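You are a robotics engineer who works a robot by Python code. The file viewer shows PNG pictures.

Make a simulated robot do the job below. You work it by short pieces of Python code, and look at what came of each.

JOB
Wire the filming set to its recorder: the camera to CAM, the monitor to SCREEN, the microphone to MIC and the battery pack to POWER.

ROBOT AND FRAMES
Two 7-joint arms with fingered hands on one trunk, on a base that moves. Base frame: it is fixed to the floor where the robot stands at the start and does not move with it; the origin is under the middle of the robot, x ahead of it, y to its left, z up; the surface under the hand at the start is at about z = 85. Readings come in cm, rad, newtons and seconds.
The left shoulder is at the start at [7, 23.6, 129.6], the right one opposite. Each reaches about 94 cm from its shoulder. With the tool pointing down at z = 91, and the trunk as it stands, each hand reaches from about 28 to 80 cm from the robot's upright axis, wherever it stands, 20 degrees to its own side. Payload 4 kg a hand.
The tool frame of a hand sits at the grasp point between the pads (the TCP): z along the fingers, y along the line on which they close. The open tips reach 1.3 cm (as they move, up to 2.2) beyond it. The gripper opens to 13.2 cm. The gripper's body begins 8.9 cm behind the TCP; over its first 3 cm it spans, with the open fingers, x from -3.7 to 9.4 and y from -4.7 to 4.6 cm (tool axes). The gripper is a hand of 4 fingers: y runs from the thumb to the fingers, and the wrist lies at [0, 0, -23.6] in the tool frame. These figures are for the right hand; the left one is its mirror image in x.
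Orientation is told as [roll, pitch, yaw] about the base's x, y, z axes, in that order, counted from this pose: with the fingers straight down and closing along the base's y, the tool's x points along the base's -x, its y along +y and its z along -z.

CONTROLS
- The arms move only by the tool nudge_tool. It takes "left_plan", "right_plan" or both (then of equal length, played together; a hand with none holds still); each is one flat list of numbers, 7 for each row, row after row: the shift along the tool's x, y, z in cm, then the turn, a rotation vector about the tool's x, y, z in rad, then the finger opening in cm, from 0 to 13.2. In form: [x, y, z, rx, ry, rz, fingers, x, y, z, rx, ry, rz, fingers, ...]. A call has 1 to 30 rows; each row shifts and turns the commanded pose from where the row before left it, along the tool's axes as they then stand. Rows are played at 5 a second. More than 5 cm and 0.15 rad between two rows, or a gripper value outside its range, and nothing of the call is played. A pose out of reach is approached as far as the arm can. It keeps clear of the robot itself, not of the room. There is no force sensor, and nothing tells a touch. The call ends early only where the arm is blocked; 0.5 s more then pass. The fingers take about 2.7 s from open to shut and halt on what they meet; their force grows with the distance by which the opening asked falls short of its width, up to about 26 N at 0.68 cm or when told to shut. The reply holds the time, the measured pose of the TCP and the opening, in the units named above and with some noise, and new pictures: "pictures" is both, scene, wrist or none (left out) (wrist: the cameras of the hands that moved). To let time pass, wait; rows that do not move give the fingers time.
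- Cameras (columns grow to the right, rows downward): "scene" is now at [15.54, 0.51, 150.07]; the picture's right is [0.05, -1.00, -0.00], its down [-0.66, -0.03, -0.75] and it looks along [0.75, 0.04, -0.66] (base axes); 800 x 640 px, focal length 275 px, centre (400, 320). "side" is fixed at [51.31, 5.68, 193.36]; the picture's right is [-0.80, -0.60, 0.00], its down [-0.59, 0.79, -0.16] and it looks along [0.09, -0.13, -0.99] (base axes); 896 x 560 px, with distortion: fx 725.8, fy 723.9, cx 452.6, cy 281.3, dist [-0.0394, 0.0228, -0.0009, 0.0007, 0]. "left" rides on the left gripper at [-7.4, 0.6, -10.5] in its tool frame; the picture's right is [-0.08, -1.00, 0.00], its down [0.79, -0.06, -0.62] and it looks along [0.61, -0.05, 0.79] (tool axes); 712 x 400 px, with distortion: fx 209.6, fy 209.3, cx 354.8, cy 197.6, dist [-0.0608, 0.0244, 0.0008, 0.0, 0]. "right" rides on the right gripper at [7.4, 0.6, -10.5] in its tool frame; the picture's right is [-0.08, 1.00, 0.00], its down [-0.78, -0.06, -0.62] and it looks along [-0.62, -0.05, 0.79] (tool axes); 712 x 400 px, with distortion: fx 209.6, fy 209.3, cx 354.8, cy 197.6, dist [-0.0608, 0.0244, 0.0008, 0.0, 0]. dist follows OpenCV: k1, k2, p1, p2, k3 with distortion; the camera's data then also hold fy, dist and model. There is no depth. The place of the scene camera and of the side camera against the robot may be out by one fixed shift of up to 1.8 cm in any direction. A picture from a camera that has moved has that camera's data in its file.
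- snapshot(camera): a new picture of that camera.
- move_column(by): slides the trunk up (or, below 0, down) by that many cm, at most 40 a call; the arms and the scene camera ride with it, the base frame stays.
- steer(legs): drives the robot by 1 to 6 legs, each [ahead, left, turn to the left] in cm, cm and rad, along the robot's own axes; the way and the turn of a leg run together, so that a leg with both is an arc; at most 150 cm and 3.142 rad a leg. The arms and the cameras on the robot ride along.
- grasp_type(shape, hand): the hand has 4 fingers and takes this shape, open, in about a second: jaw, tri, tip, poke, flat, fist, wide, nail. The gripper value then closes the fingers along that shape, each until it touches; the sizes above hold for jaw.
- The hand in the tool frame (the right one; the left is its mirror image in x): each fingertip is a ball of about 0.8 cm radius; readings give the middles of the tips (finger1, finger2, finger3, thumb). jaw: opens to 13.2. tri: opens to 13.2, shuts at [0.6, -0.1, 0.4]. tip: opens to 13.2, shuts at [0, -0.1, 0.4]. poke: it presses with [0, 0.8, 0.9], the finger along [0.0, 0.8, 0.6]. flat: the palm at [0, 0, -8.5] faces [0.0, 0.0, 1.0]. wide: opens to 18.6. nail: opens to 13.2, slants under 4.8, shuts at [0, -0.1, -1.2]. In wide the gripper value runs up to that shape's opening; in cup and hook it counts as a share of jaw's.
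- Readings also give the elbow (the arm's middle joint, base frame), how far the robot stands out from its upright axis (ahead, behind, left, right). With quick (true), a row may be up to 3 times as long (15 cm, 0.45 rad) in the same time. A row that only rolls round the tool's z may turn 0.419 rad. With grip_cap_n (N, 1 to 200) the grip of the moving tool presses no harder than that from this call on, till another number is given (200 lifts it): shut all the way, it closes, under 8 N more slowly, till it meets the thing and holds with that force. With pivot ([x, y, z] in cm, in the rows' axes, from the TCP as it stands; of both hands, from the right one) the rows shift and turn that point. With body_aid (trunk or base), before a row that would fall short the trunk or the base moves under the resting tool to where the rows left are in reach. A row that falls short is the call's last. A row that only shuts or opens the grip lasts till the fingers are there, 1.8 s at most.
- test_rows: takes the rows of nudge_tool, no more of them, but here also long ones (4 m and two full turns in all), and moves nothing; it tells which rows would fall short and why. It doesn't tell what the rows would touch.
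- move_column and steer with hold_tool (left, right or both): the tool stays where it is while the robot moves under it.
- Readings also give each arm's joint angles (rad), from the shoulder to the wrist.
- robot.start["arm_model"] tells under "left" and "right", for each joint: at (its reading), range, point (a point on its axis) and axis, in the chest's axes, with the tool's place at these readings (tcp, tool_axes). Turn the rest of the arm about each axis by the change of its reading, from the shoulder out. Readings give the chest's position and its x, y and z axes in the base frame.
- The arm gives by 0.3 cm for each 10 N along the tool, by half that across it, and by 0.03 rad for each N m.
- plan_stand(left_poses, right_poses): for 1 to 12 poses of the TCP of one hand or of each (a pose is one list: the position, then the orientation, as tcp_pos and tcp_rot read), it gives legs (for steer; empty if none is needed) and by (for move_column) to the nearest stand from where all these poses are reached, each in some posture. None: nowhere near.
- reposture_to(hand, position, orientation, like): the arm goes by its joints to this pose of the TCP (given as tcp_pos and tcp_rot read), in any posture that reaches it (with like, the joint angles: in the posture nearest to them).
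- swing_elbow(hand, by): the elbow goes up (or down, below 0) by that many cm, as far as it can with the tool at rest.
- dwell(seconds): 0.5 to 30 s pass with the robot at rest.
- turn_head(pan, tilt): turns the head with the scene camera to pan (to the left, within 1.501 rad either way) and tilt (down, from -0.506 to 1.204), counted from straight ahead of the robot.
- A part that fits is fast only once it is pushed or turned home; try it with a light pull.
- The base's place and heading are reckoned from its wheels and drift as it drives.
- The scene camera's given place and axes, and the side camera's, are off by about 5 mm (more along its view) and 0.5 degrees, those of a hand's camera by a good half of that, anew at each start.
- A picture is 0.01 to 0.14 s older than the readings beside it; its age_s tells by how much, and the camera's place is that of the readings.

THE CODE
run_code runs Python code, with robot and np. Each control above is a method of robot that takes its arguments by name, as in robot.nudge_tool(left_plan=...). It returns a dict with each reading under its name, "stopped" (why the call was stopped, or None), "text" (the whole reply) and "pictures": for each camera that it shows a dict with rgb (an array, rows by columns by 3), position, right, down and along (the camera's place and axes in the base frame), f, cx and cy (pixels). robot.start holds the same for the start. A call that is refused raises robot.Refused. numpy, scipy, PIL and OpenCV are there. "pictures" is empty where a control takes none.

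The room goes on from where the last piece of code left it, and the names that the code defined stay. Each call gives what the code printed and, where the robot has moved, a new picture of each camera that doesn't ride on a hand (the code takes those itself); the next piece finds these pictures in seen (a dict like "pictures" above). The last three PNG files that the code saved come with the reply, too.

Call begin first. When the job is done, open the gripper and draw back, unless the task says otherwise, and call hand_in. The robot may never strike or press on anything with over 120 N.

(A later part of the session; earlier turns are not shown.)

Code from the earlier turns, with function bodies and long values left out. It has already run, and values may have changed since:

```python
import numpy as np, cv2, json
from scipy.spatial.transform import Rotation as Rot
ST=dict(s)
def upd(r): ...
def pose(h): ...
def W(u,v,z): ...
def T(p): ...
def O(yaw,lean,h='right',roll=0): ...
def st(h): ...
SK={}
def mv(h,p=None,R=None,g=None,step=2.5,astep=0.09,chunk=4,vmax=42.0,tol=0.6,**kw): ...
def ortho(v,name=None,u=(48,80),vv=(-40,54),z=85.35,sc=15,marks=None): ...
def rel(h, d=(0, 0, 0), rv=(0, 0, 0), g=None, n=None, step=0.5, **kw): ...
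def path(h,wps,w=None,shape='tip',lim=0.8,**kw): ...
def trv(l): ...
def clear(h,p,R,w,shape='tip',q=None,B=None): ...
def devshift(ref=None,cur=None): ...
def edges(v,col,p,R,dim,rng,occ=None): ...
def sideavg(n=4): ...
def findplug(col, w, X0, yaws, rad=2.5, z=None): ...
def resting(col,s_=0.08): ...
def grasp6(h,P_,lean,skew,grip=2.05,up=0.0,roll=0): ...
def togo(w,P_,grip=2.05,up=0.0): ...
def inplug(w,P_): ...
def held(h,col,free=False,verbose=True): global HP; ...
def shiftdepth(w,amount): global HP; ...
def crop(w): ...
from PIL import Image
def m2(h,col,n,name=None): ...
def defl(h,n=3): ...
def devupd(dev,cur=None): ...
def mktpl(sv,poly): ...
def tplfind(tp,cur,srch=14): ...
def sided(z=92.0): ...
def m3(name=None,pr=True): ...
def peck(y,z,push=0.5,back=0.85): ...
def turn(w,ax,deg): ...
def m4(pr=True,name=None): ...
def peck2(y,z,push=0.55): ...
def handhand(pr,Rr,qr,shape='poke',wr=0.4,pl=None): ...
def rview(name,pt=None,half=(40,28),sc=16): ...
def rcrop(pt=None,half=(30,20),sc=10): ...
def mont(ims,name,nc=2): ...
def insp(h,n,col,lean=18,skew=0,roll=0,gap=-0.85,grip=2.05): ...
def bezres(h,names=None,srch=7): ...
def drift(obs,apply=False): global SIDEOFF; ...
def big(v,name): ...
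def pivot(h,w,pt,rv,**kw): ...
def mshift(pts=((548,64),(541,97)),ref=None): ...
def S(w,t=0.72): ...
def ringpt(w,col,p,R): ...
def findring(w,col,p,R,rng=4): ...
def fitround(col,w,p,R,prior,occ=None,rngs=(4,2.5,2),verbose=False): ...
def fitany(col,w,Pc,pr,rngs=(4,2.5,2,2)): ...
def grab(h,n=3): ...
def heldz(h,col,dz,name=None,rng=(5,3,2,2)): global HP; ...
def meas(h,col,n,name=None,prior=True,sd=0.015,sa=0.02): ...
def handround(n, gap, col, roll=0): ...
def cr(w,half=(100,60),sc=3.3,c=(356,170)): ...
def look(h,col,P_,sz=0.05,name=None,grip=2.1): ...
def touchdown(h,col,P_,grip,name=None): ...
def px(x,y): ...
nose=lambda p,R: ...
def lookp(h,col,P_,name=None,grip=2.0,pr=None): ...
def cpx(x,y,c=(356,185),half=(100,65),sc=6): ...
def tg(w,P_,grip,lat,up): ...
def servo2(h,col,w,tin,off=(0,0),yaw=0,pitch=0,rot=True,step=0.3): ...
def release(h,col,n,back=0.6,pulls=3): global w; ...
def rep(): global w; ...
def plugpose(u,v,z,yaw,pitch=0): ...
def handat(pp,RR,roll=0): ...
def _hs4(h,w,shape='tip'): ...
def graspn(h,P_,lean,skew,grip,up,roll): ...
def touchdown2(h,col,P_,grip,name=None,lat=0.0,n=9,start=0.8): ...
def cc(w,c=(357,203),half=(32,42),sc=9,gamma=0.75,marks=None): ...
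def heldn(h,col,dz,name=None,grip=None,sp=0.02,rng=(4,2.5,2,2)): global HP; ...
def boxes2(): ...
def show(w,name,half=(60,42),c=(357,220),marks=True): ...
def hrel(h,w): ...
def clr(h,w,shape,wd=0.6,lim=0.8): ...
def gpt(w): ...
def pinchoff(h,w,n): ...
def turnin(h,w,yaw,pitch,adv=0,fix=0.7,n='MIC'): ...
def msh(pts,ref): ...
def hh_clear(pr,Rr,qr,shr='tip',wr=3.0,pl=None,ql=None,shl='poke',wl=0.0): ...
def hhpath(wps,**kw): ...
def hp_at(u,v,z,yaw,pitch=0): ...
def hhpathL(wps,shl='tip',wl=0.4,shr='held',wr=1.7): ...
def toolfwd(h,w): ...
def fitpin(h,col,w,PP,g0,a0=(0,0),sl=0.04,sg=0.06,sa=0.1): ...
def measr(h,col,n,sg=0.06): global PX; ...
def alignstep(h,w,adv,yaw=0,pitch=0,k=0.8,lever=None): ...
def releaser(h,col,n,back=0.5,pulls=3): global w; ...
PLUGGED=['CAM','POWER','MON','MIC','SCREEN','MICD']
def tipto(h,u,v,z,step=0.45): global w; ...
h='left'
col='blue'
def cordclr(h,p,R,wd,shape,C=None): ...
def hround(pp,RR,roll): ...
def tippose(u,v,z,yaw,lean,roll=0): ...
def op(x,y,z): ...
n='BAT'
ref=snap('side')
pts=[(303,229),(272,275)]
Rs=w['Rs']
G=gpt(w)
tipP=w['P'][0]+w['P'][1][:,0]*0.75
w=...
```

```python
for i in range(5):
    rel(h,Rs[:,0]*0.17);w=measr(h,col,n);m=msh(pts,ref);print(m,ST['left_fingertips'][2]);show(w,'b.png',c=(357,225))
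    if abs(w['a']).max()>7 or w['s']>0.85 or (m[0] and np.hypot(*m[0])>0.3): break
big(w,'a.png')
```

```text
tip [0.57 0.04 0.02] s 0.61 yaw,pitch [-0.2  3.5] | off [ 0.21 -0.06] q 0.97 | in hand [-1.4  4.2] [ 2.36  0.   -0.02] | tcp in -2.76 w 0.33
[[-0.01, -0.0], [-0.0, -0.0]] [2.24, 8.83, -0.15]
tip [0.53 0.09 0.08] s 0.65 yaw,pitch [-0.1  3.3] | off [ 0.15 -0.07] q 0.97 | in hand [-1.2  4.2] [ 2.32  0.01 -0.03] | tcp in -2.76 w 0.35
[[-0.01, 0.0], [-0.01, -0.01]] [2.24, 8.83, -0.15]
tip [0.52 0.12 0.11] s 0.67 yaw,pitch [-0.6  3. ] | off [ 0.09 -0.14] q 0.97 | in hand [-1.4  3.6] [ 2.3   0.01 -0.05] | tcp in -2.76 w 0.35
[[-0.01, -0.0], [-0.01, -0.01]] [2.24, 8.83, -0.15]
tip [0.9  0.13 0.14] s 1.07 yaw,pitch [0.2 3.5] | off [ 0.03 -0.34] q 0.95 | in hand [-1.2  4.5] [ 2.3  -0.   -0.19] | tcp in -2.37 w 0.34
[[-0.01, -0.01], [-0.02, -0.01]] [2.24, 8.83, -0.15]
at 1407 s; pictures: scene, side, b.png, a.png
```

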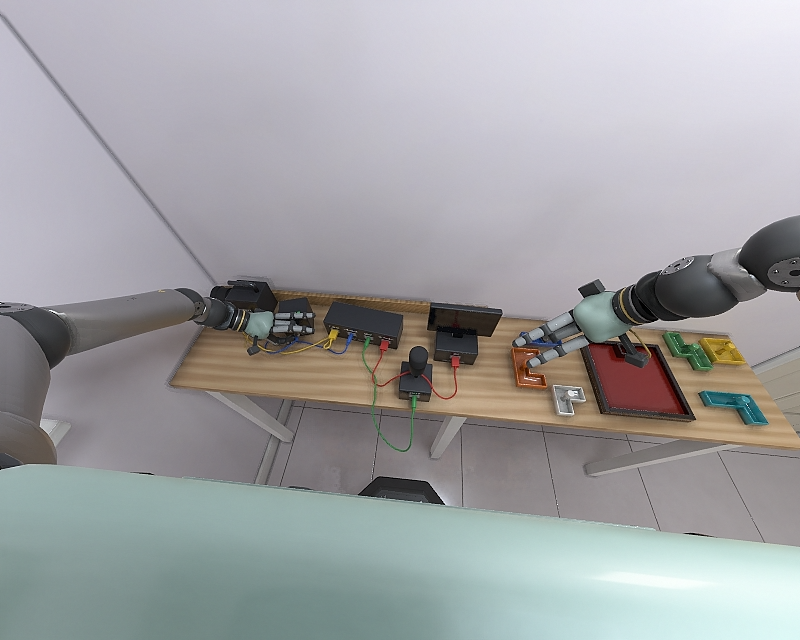

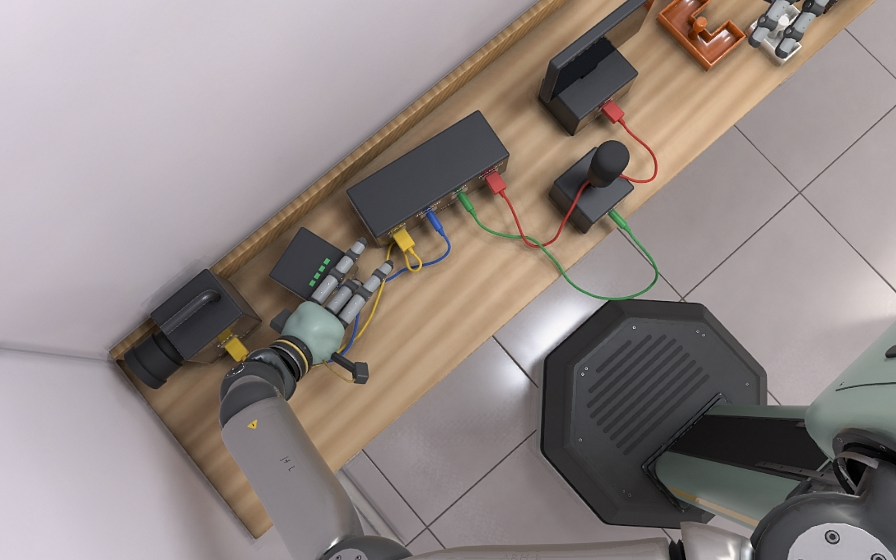

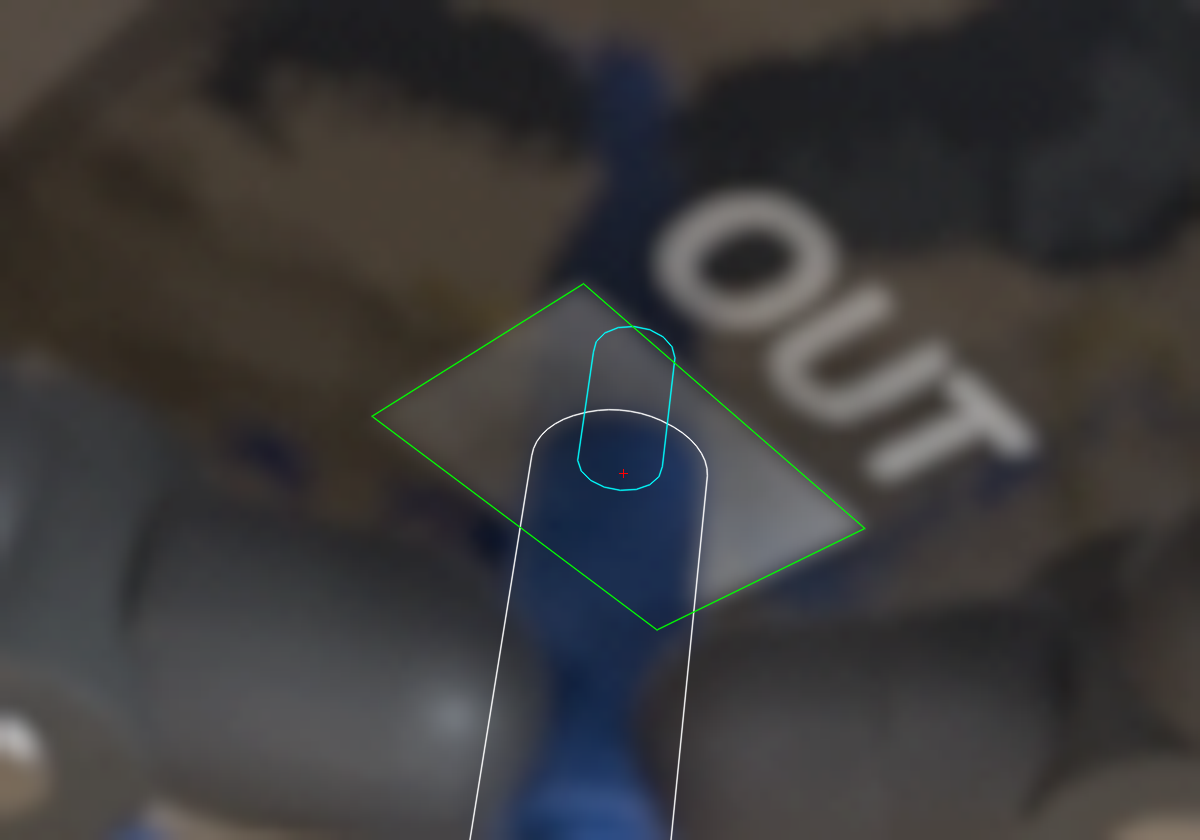

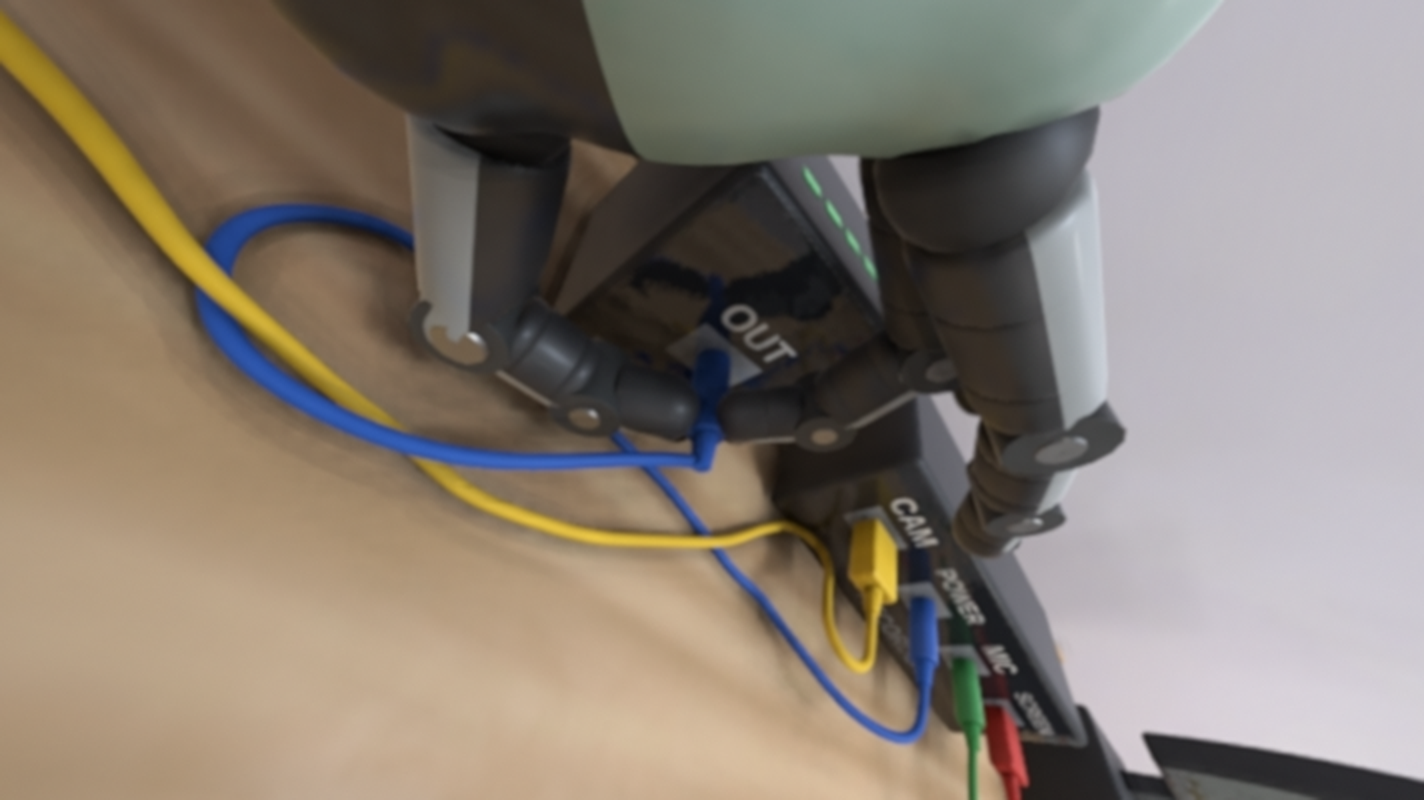

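```python
rel(h,Rs[:,0]*0.15);w=measr(h,col,n);print(msh(pts,ref))
rel(h,Rs[:,0]*0.12);w=measr(h,col,n);print(msh(pts,ref));show(w,'a.png',c=(357,225),marks=False)
releaser(h,col,n,back=0.6,pulls=3)
show(w,'b.png',c=(357,225));print(msh(pts,ref),ST['left_fingertips'],clr(h,w,'nail',1.5,1.5))
```

```text
tip [0.92 0.11 0.13] s 1.07 yaw,pitch [0.5 3.7] | off [ 0.06 -0.33] q 0.95 | in hand [-1.2  4.9] [ 2.31 -0.   -0.24] | tcp in -2.36 w 0.34
[[-0.02, -0.01], [-0.02, -0.02]]
tip [ 1.3  -0.18 -0.14] s 1.09 yaw,pitch [0.9 4.1] | off [0.61 0.25] q 0.95 | in hand [-1.3  5.5] [ 2.3  -0.   -0.22] | tcp in -1.97 w 0.34
[[-0.14, -0.09], [-0.15, -0.11]]
tip [ 1.21 -0.11 -0.12] s 1.06 yaw,pitch [0.7 2.3] | off [0.51 0.12] q 0.96 | in hand [0.  3.9] [ 2.3  -0.   -0.17] | tcp in -2.07 w 0.33
tip [ 1.04  0.02 -0.02] s 1.04 yaw,pitch [1.6 1.4] | off [ 0.37 -0.01] q 0.96 | in hand [1.6 3.9] [ 2.37  0.03 -0.23] | tcp in -2.31 w 0.46
tip [0.94 0.12 0.04] s 1.05 yaw,pitch [4.  2.9] | off [0.37 0.11] q 0.97 | in hand [2.  6.7] [ 2.54  0.01 -0.13] | tcp in -2.57 w 0.45
tip [0.5  0.57 0.45] s 1.20 yaw,pitch [11.3  7.9] | off [ 0.39 -0.02] q 0.97 | in hand [ 3.  15.6] [ 2.53 -0.01 -0.05] | tcp in -2.91 w 0.45
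[[-0.14, -0.09], [-0.15, -0.11]] [[-2.29, 8.97, -0.27], [0.04, 0.98, -1.11], [2.27, 9.09, -0.29], [-0.02, -1.4, -1.21]] {('thtip', 'table'): 0.7, ('th', 'table'): 0.7}
at 1415 s; pictures: scene, side, a.png, b.png
```

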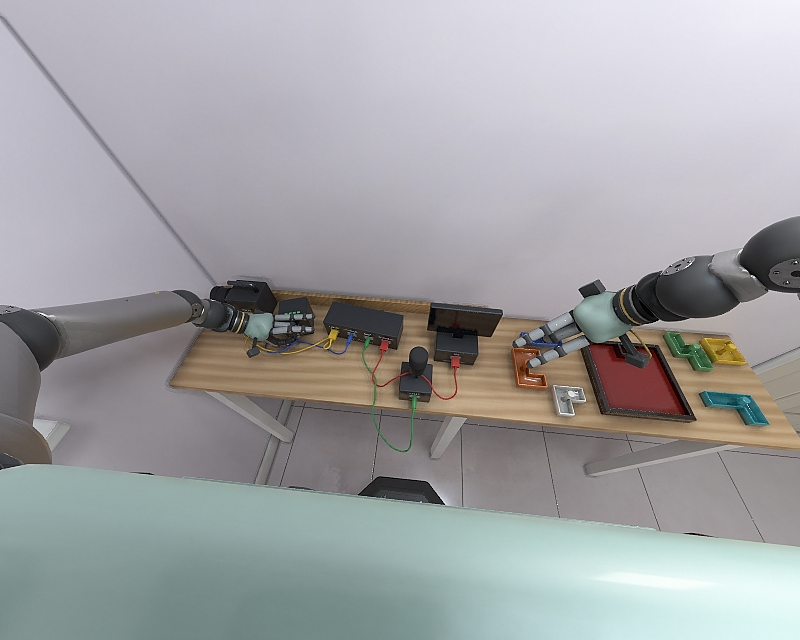

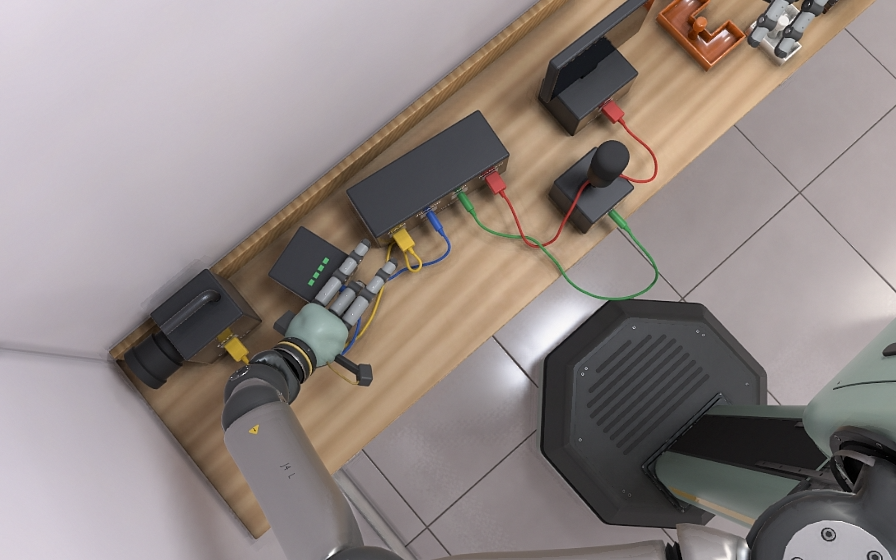

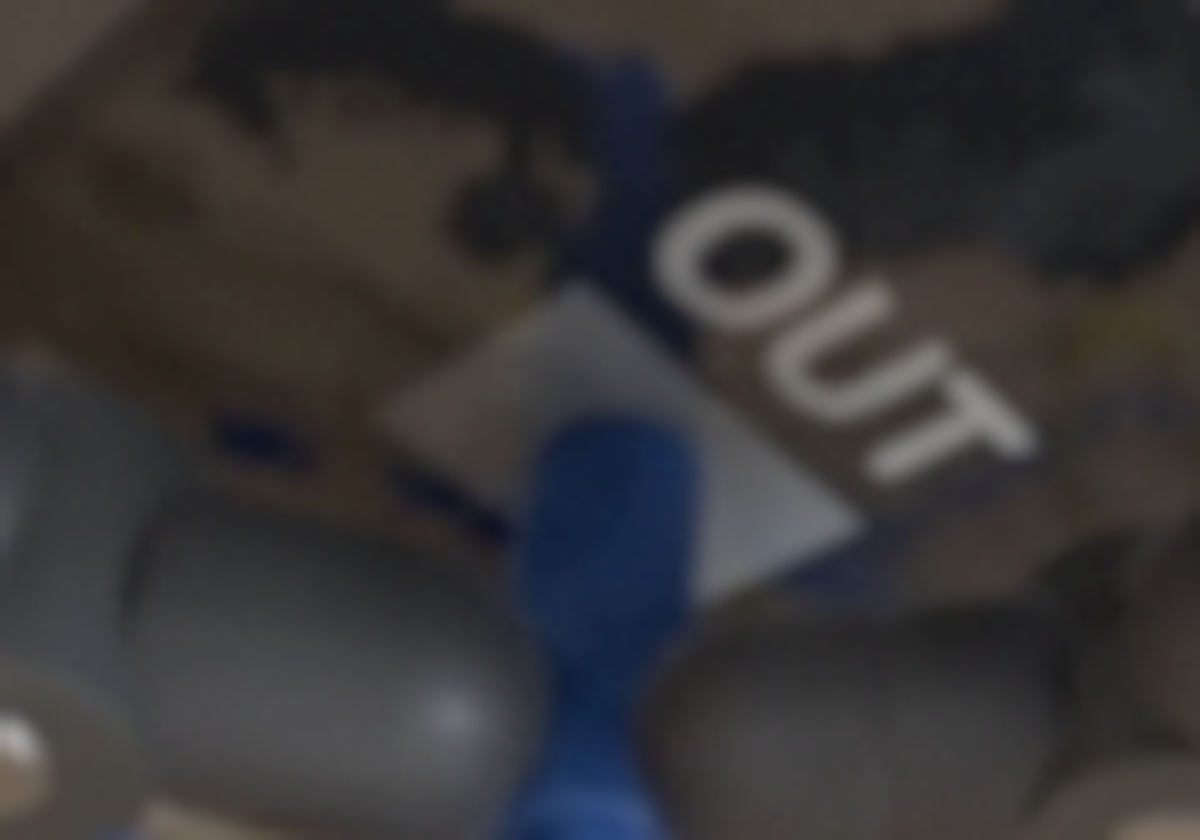

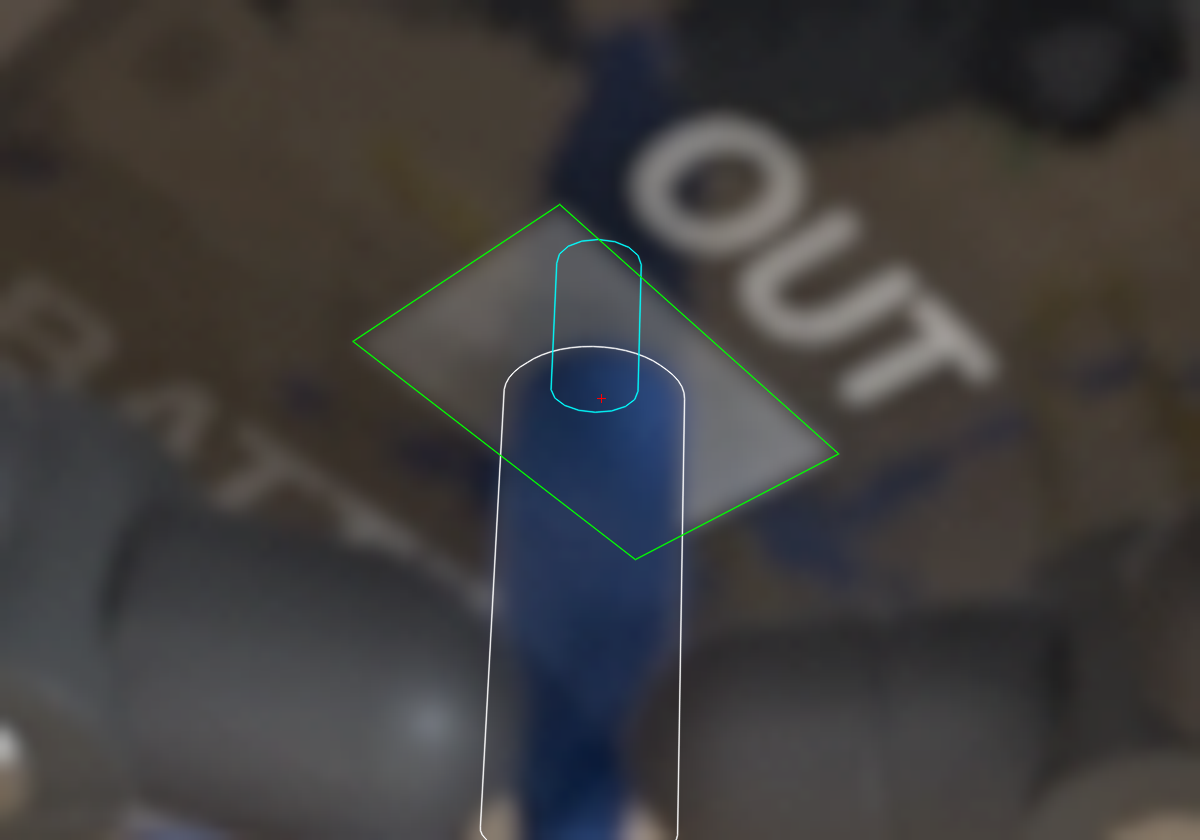

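```python
zt=w['R'][:,2]
print(clr(h,w,'nail',2.1,1.5))
rel(h,g=2.1,n=3,grip_cap_n=5)
w=grab(h,2);big(w,'a.png')
rel(h,-zt*1.2,step=0.3);rel(h,-zt*1.5+[0,0,0.5],step=0.5)
w=grab(h,2);big(w,'b.png');print(clr(h,w,'nail',2.1,1.5))
rel(h,-Rs[:,0]*1.5+[0,0,4],step=0.8)
PLUGGED.append('BAT')
w=grab(h);big(w,'c.png');st(h);print(msh(pts,ref))
```

```text
{('thtip', 'table'): 0.48, ('th', 'table'): 0.48}
{}
left uvz [66.57 18.7  94.85] yaw 13.7 lean -0.1 roll -48.9 w 2.13 elbow [ 36.  37. 135.] q [1.208, 1.168, -1.885, 1.312, -0.476, 0.78, 0.588] chest [ 15.2 -17.8 141.6]
[[-0.13, -0.09], [-0.14, -0.11]]
at 1422 s; pictures: scene, side, a.png, b.png, c.png
```

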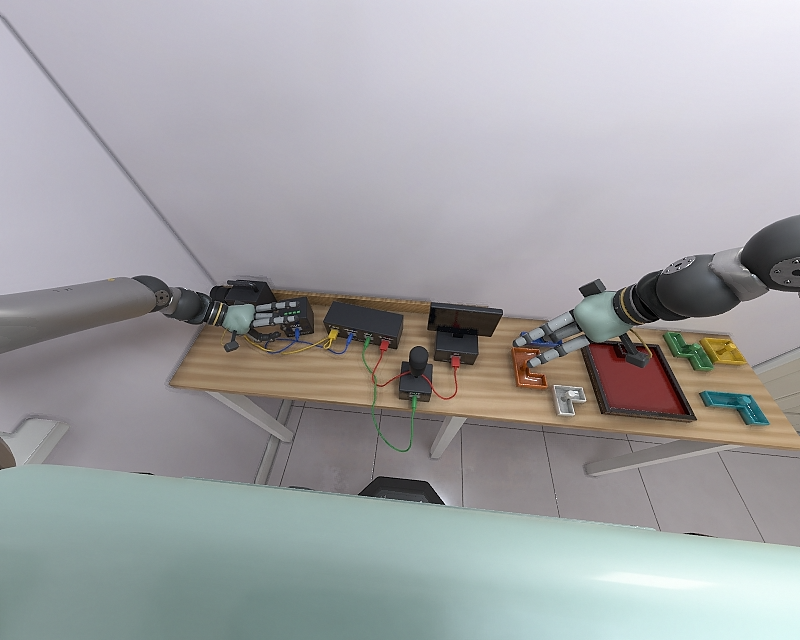

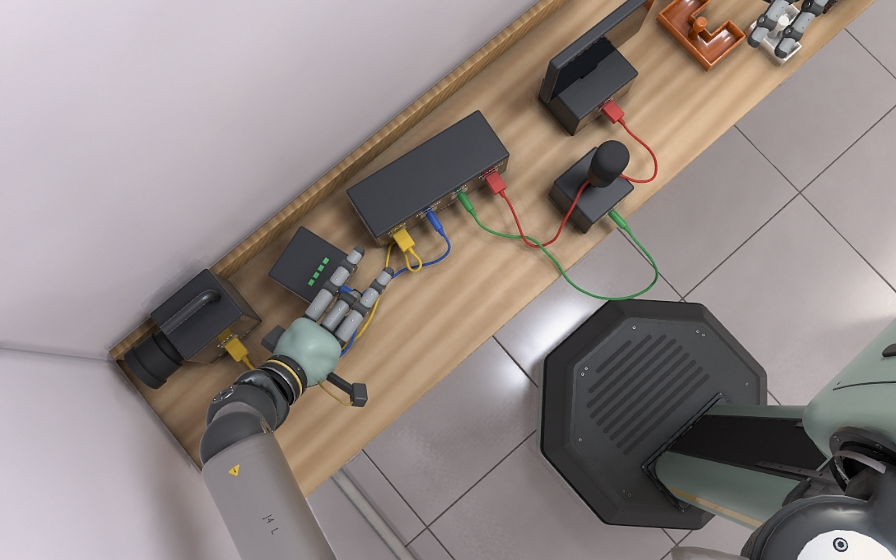

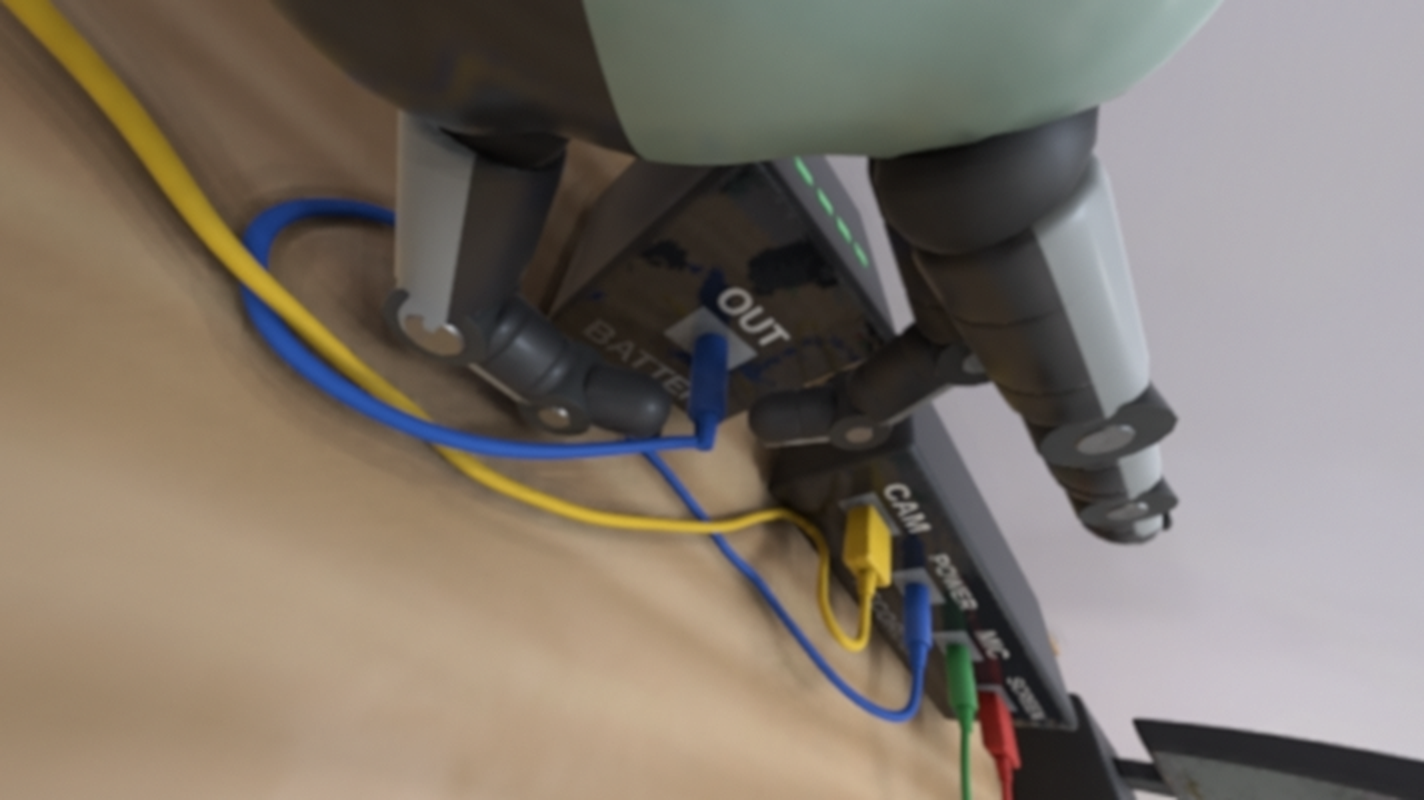

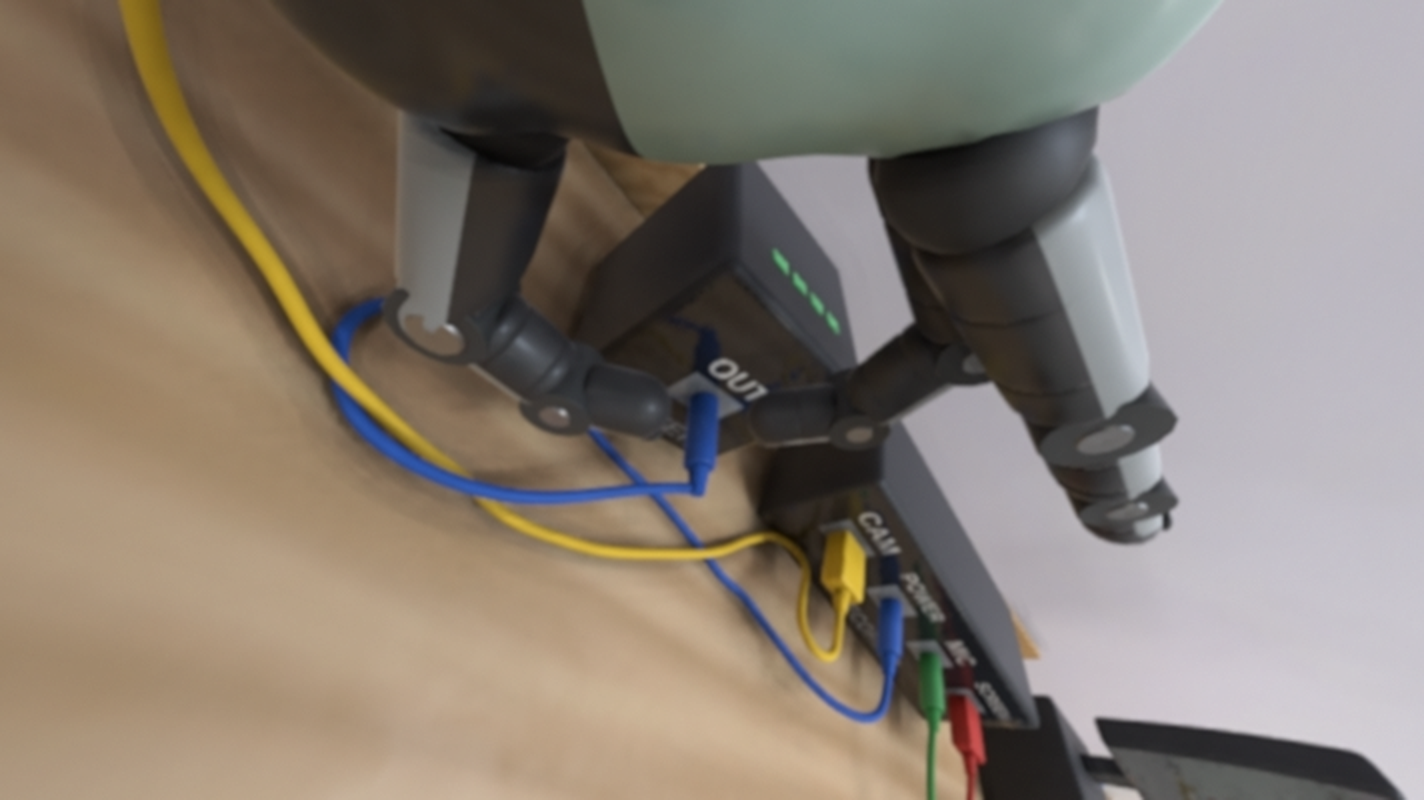

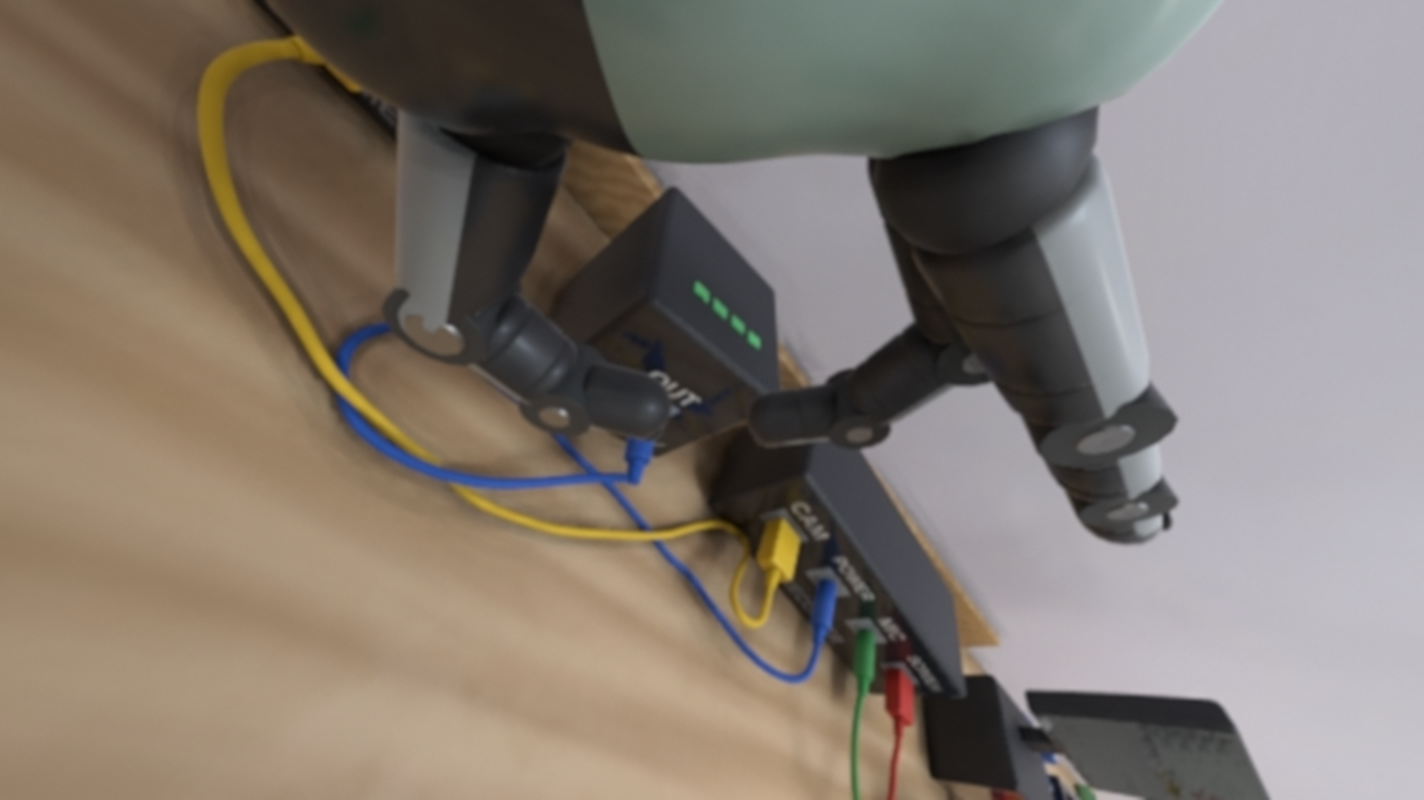

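```python
wps=[(W(62,20,101),O(14,5,h,-30)),(W(55,20,103),O(5,20,h,0))]
print(path(h,wps,2.1,'nail',lim=2));hhpathL(wps)
for x in wps: mv(h,*x)
st(h)
upd(robot.dwell(seconds=3))
s=sideavg(8);sF=s;devshift(cur=s)
ortho(s,'a.png',(42,88),(-36,52),87.0,20)
tiles=[]
for nme in ['CAMERA','CAM','SCREEN','MON','BAT','POWER','MIC','MICD']:
    t=T(SK[nme][0]);im=ortho(s,None,(t[0]-5,t[0]+2.5),(t[1]-3.75,t[1]+3.75),89.3,60);im=(255*(im/255.)**0.7).astype(np.uint8).copy();cv2.putText(im,nme,(150,440),0,.8,(255,255,255),2);tiles.append(im[:448,:448])
Image.fromarray(np.vstack([np.hstack(tiles[:4]),np.hstack(tiles[4:])])).save('b.png')
w=grab(h);big(w,'c.png')
```

```text
clear left [(('upper', 'wallL'), (3.58, 1.78))] jmargin 0.19
every row is in reach
True
hand-hand, elbow v [(33.1, 'upper', 'upper', 40), (33.1, 'upper', 'upper', 40)]
left uvz [ 55.17  19.79 103.14] yaw 5.2 lean 19.7 roll -0.4 w 2.13 elbow [ 27.  40. 140.] q [1.452, 1.504, -1.799, 2.328, -1.066, -0.496, 0.785] chest [ 15.3 -17.9 141.6]
{'recL': [-0.14, -0.43], 'recR': [0.02, -0.15], 'bat': [-0.14, -0.09], 'batF': [-0.15, -0.11], 'cam': [-0.01, -0.01], 'mon': [0.0, -0.01], 'monL': [-0.0, -0.0], 'mic': [-0.06, -0.08], 'micF': [-0.07, 0.02]}
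at 1429 s; pictures: scene, side, a.png, b.png, c.png
```

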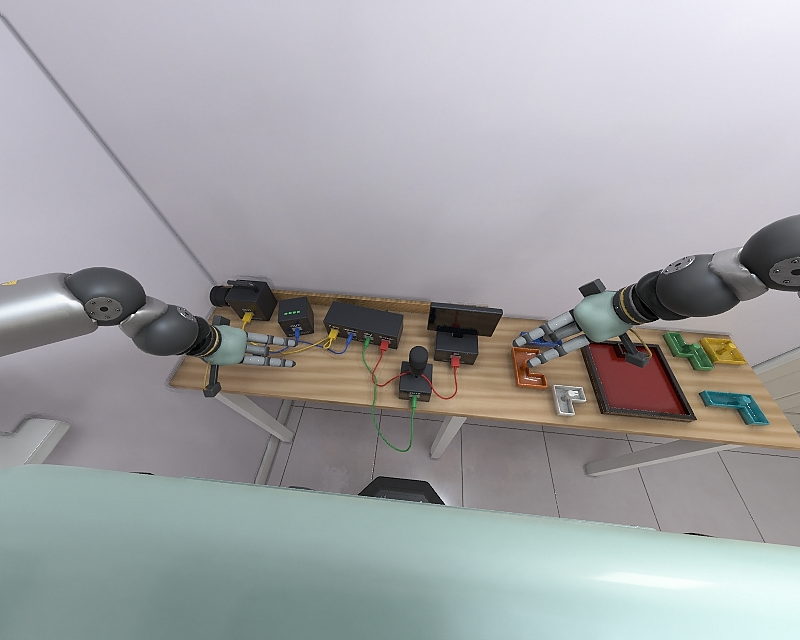

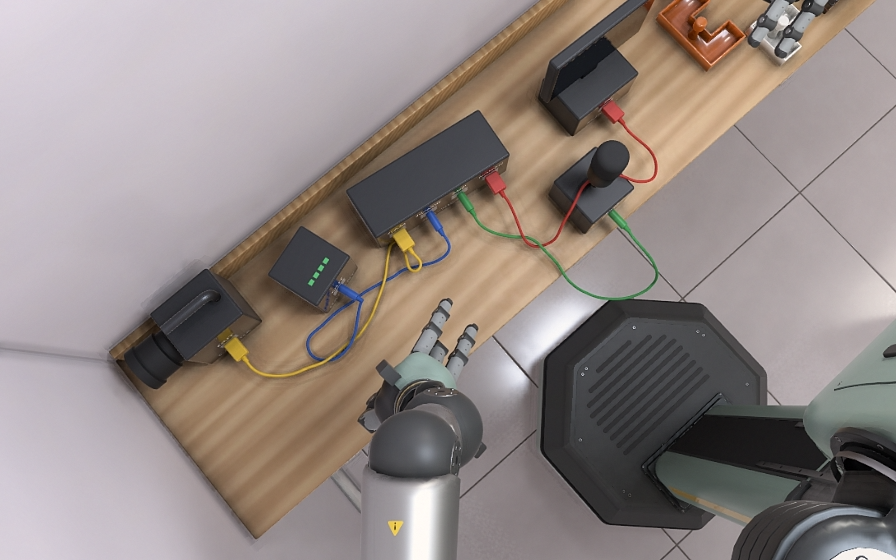

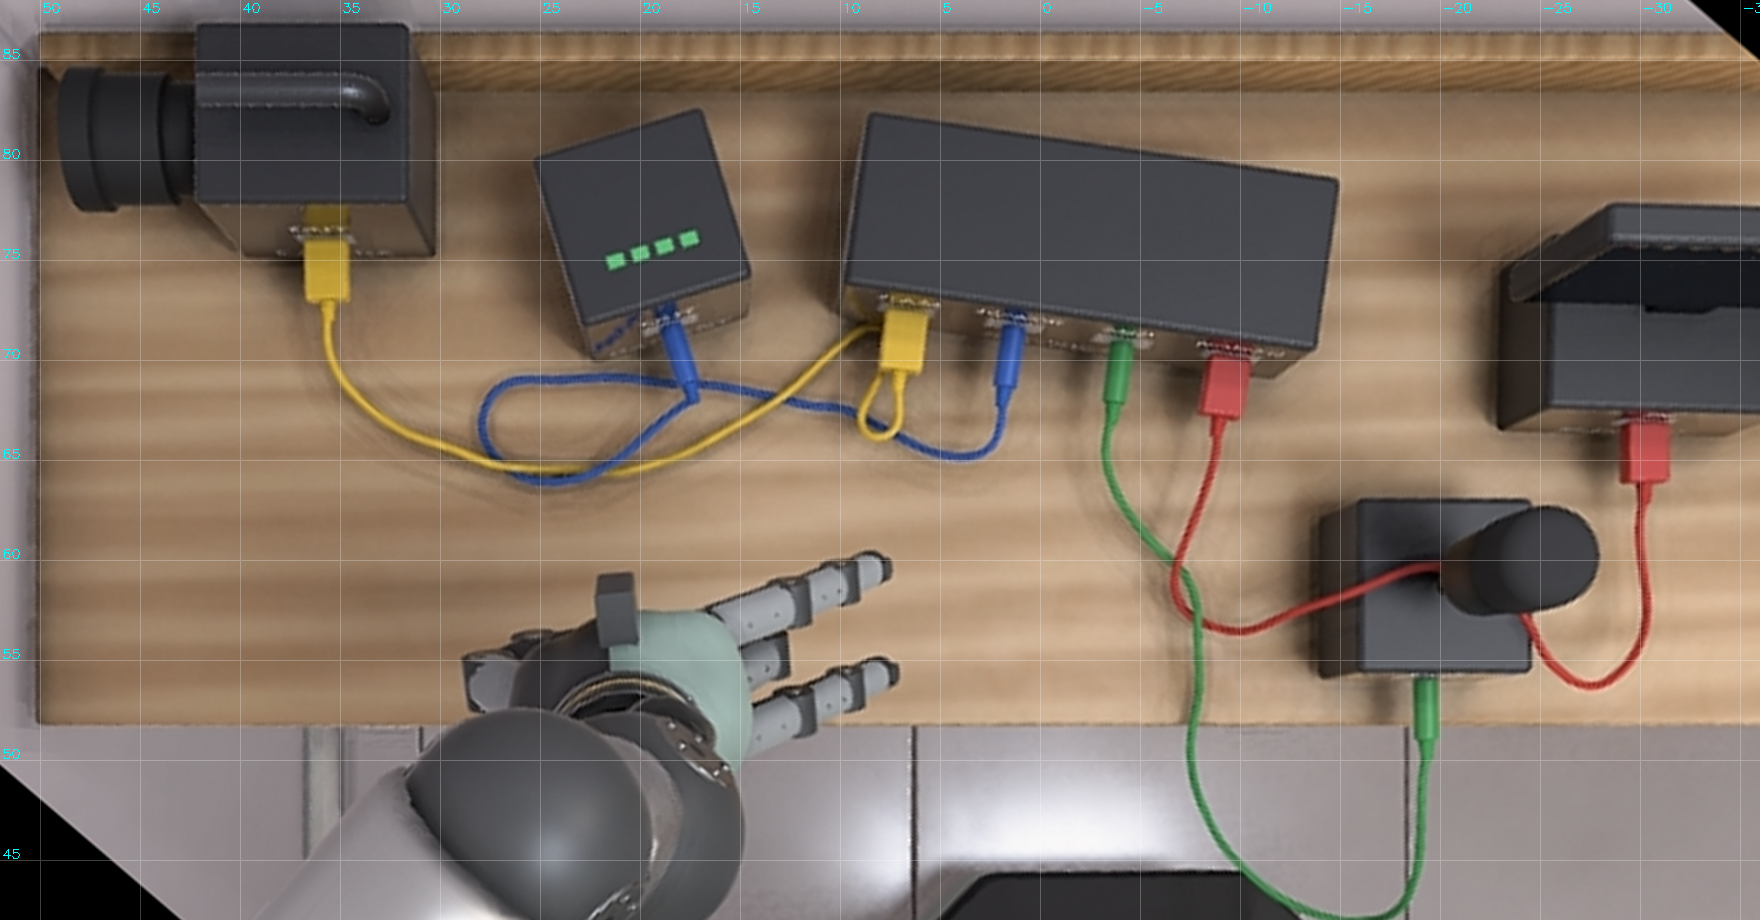

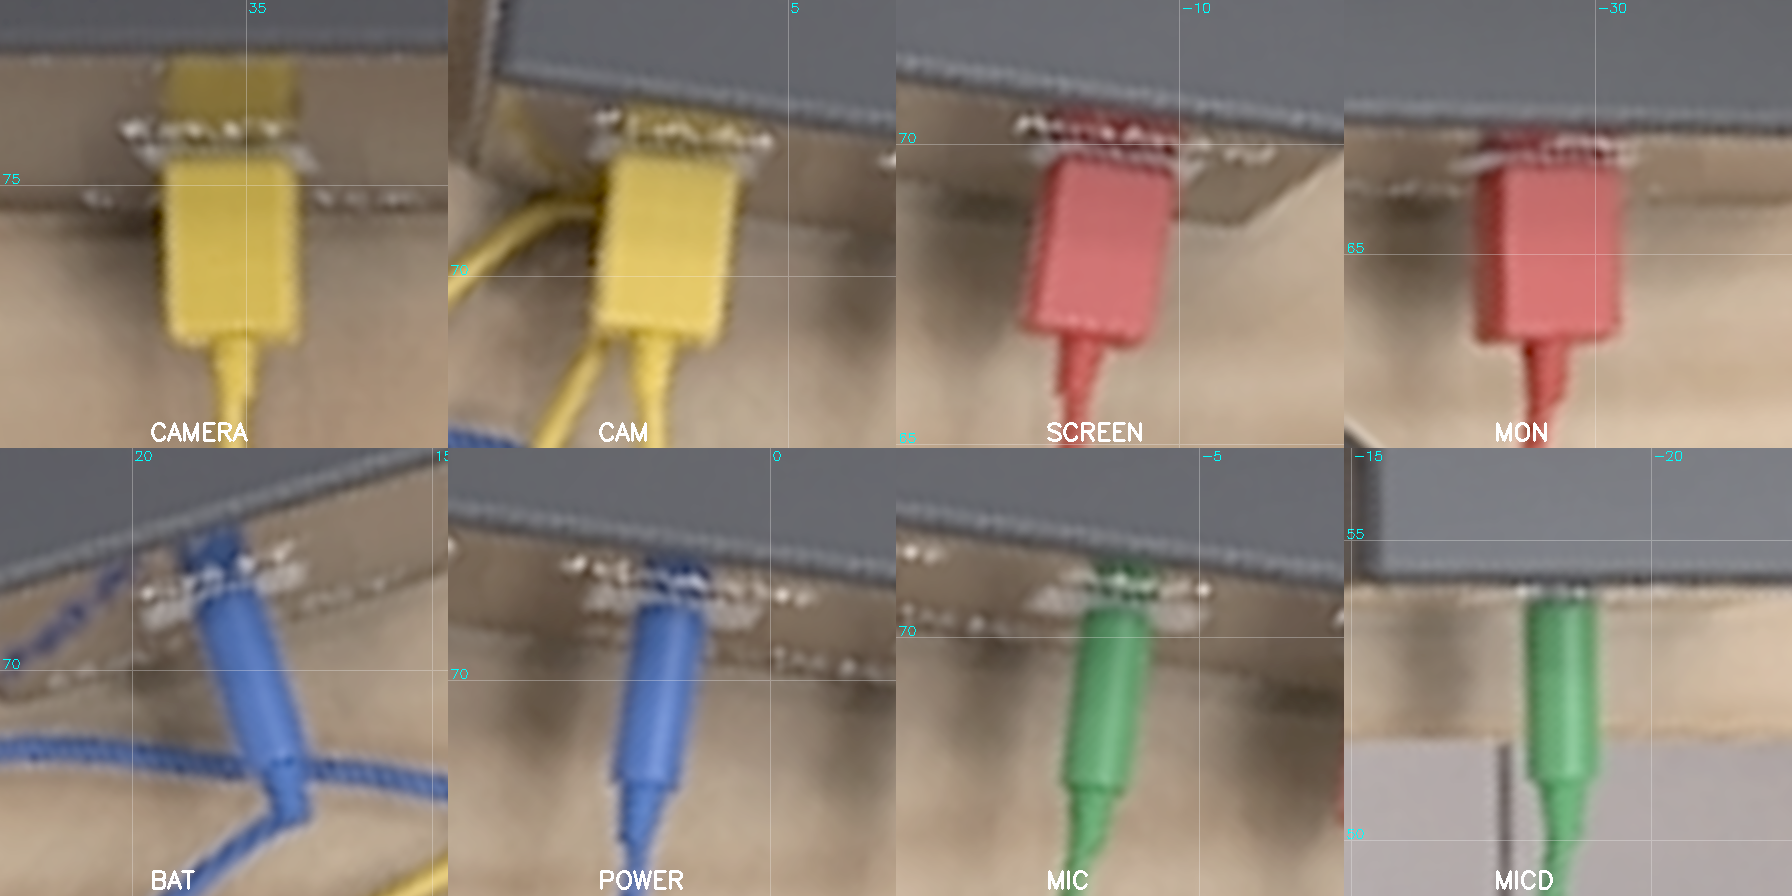

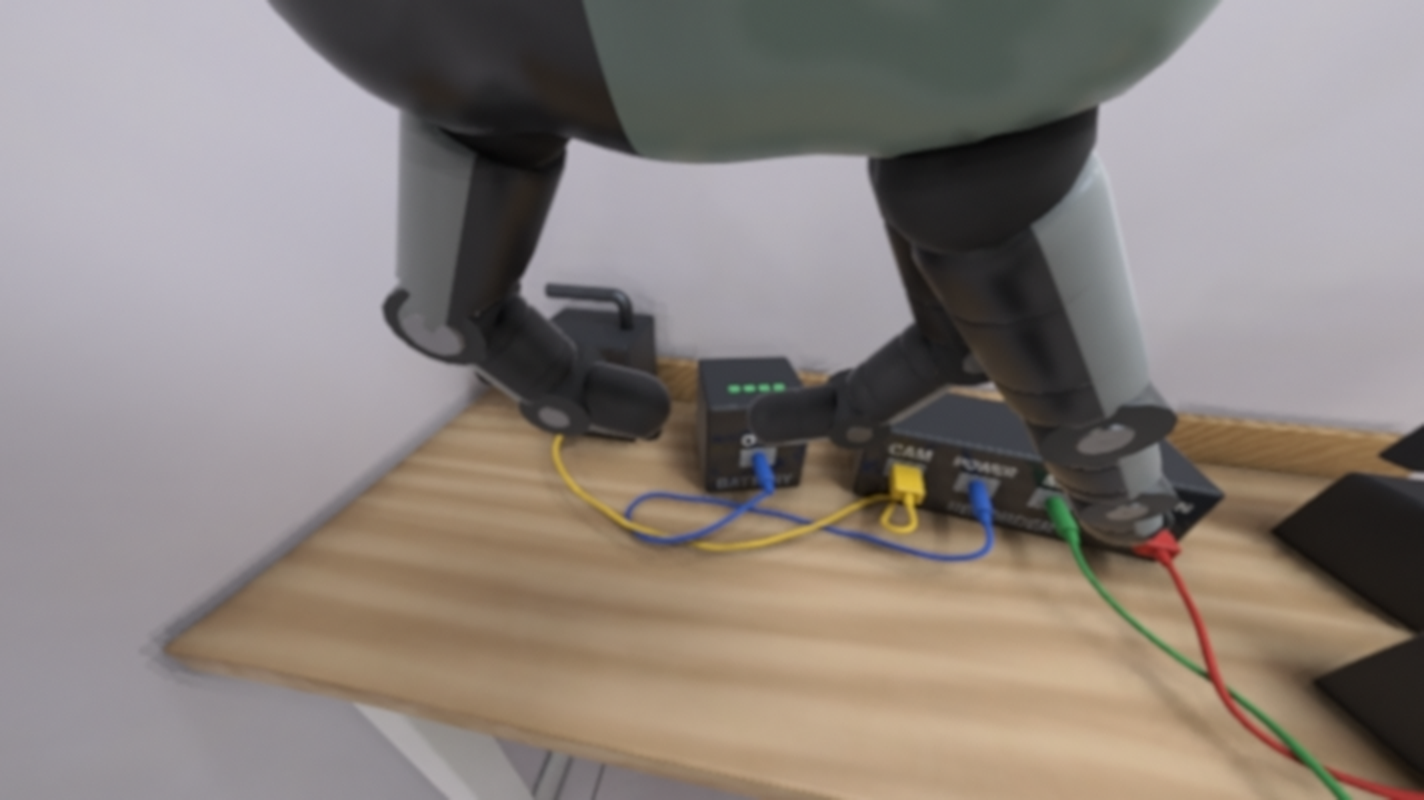

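```python
st('right')
wl=[(W(54,15,108),O(5,30,'left',0))];print(path('left',wl,8,'tip',lim=3));hhpathL(wl)
pr,Rr=pose('right');wr=[(W(55,-48,115),Rr)];print(path('right',wr,8,'tip',lim=3))
```

```text
right uvz [ 62.19 -45.64 112.85] yaw 40.2 lean 23.9 roll -0.2 w 2.73 elbow [ 33. -74. 144.] q [1.897, 1.339, -1.941, 2.257, -1.073, -0.065, 0.201] chest [ 15.3 -17.9 141.6]
clear left [(('upper', 'wallL'), (3.63, 0.43)), (('forearm', 'wallL'), (4.53, 0.43))] jmargin 0.00
left hand would fall short: row 1 (row 1: joint 4 at its end (1 is at the shoulder); short by 2.1 cm and 0.052 rad; the last pose is in reach with the trunk moved by -30.0 cm; with body_aid the robot looks for a place from which the rows are in reach)
False
hand-hand, elbow v [(33.1, 'upper', 'upper', 39)]
clear right [] jmargin 0.05
every row is in reach
True
at 1429 s; pictures: scene, side
```

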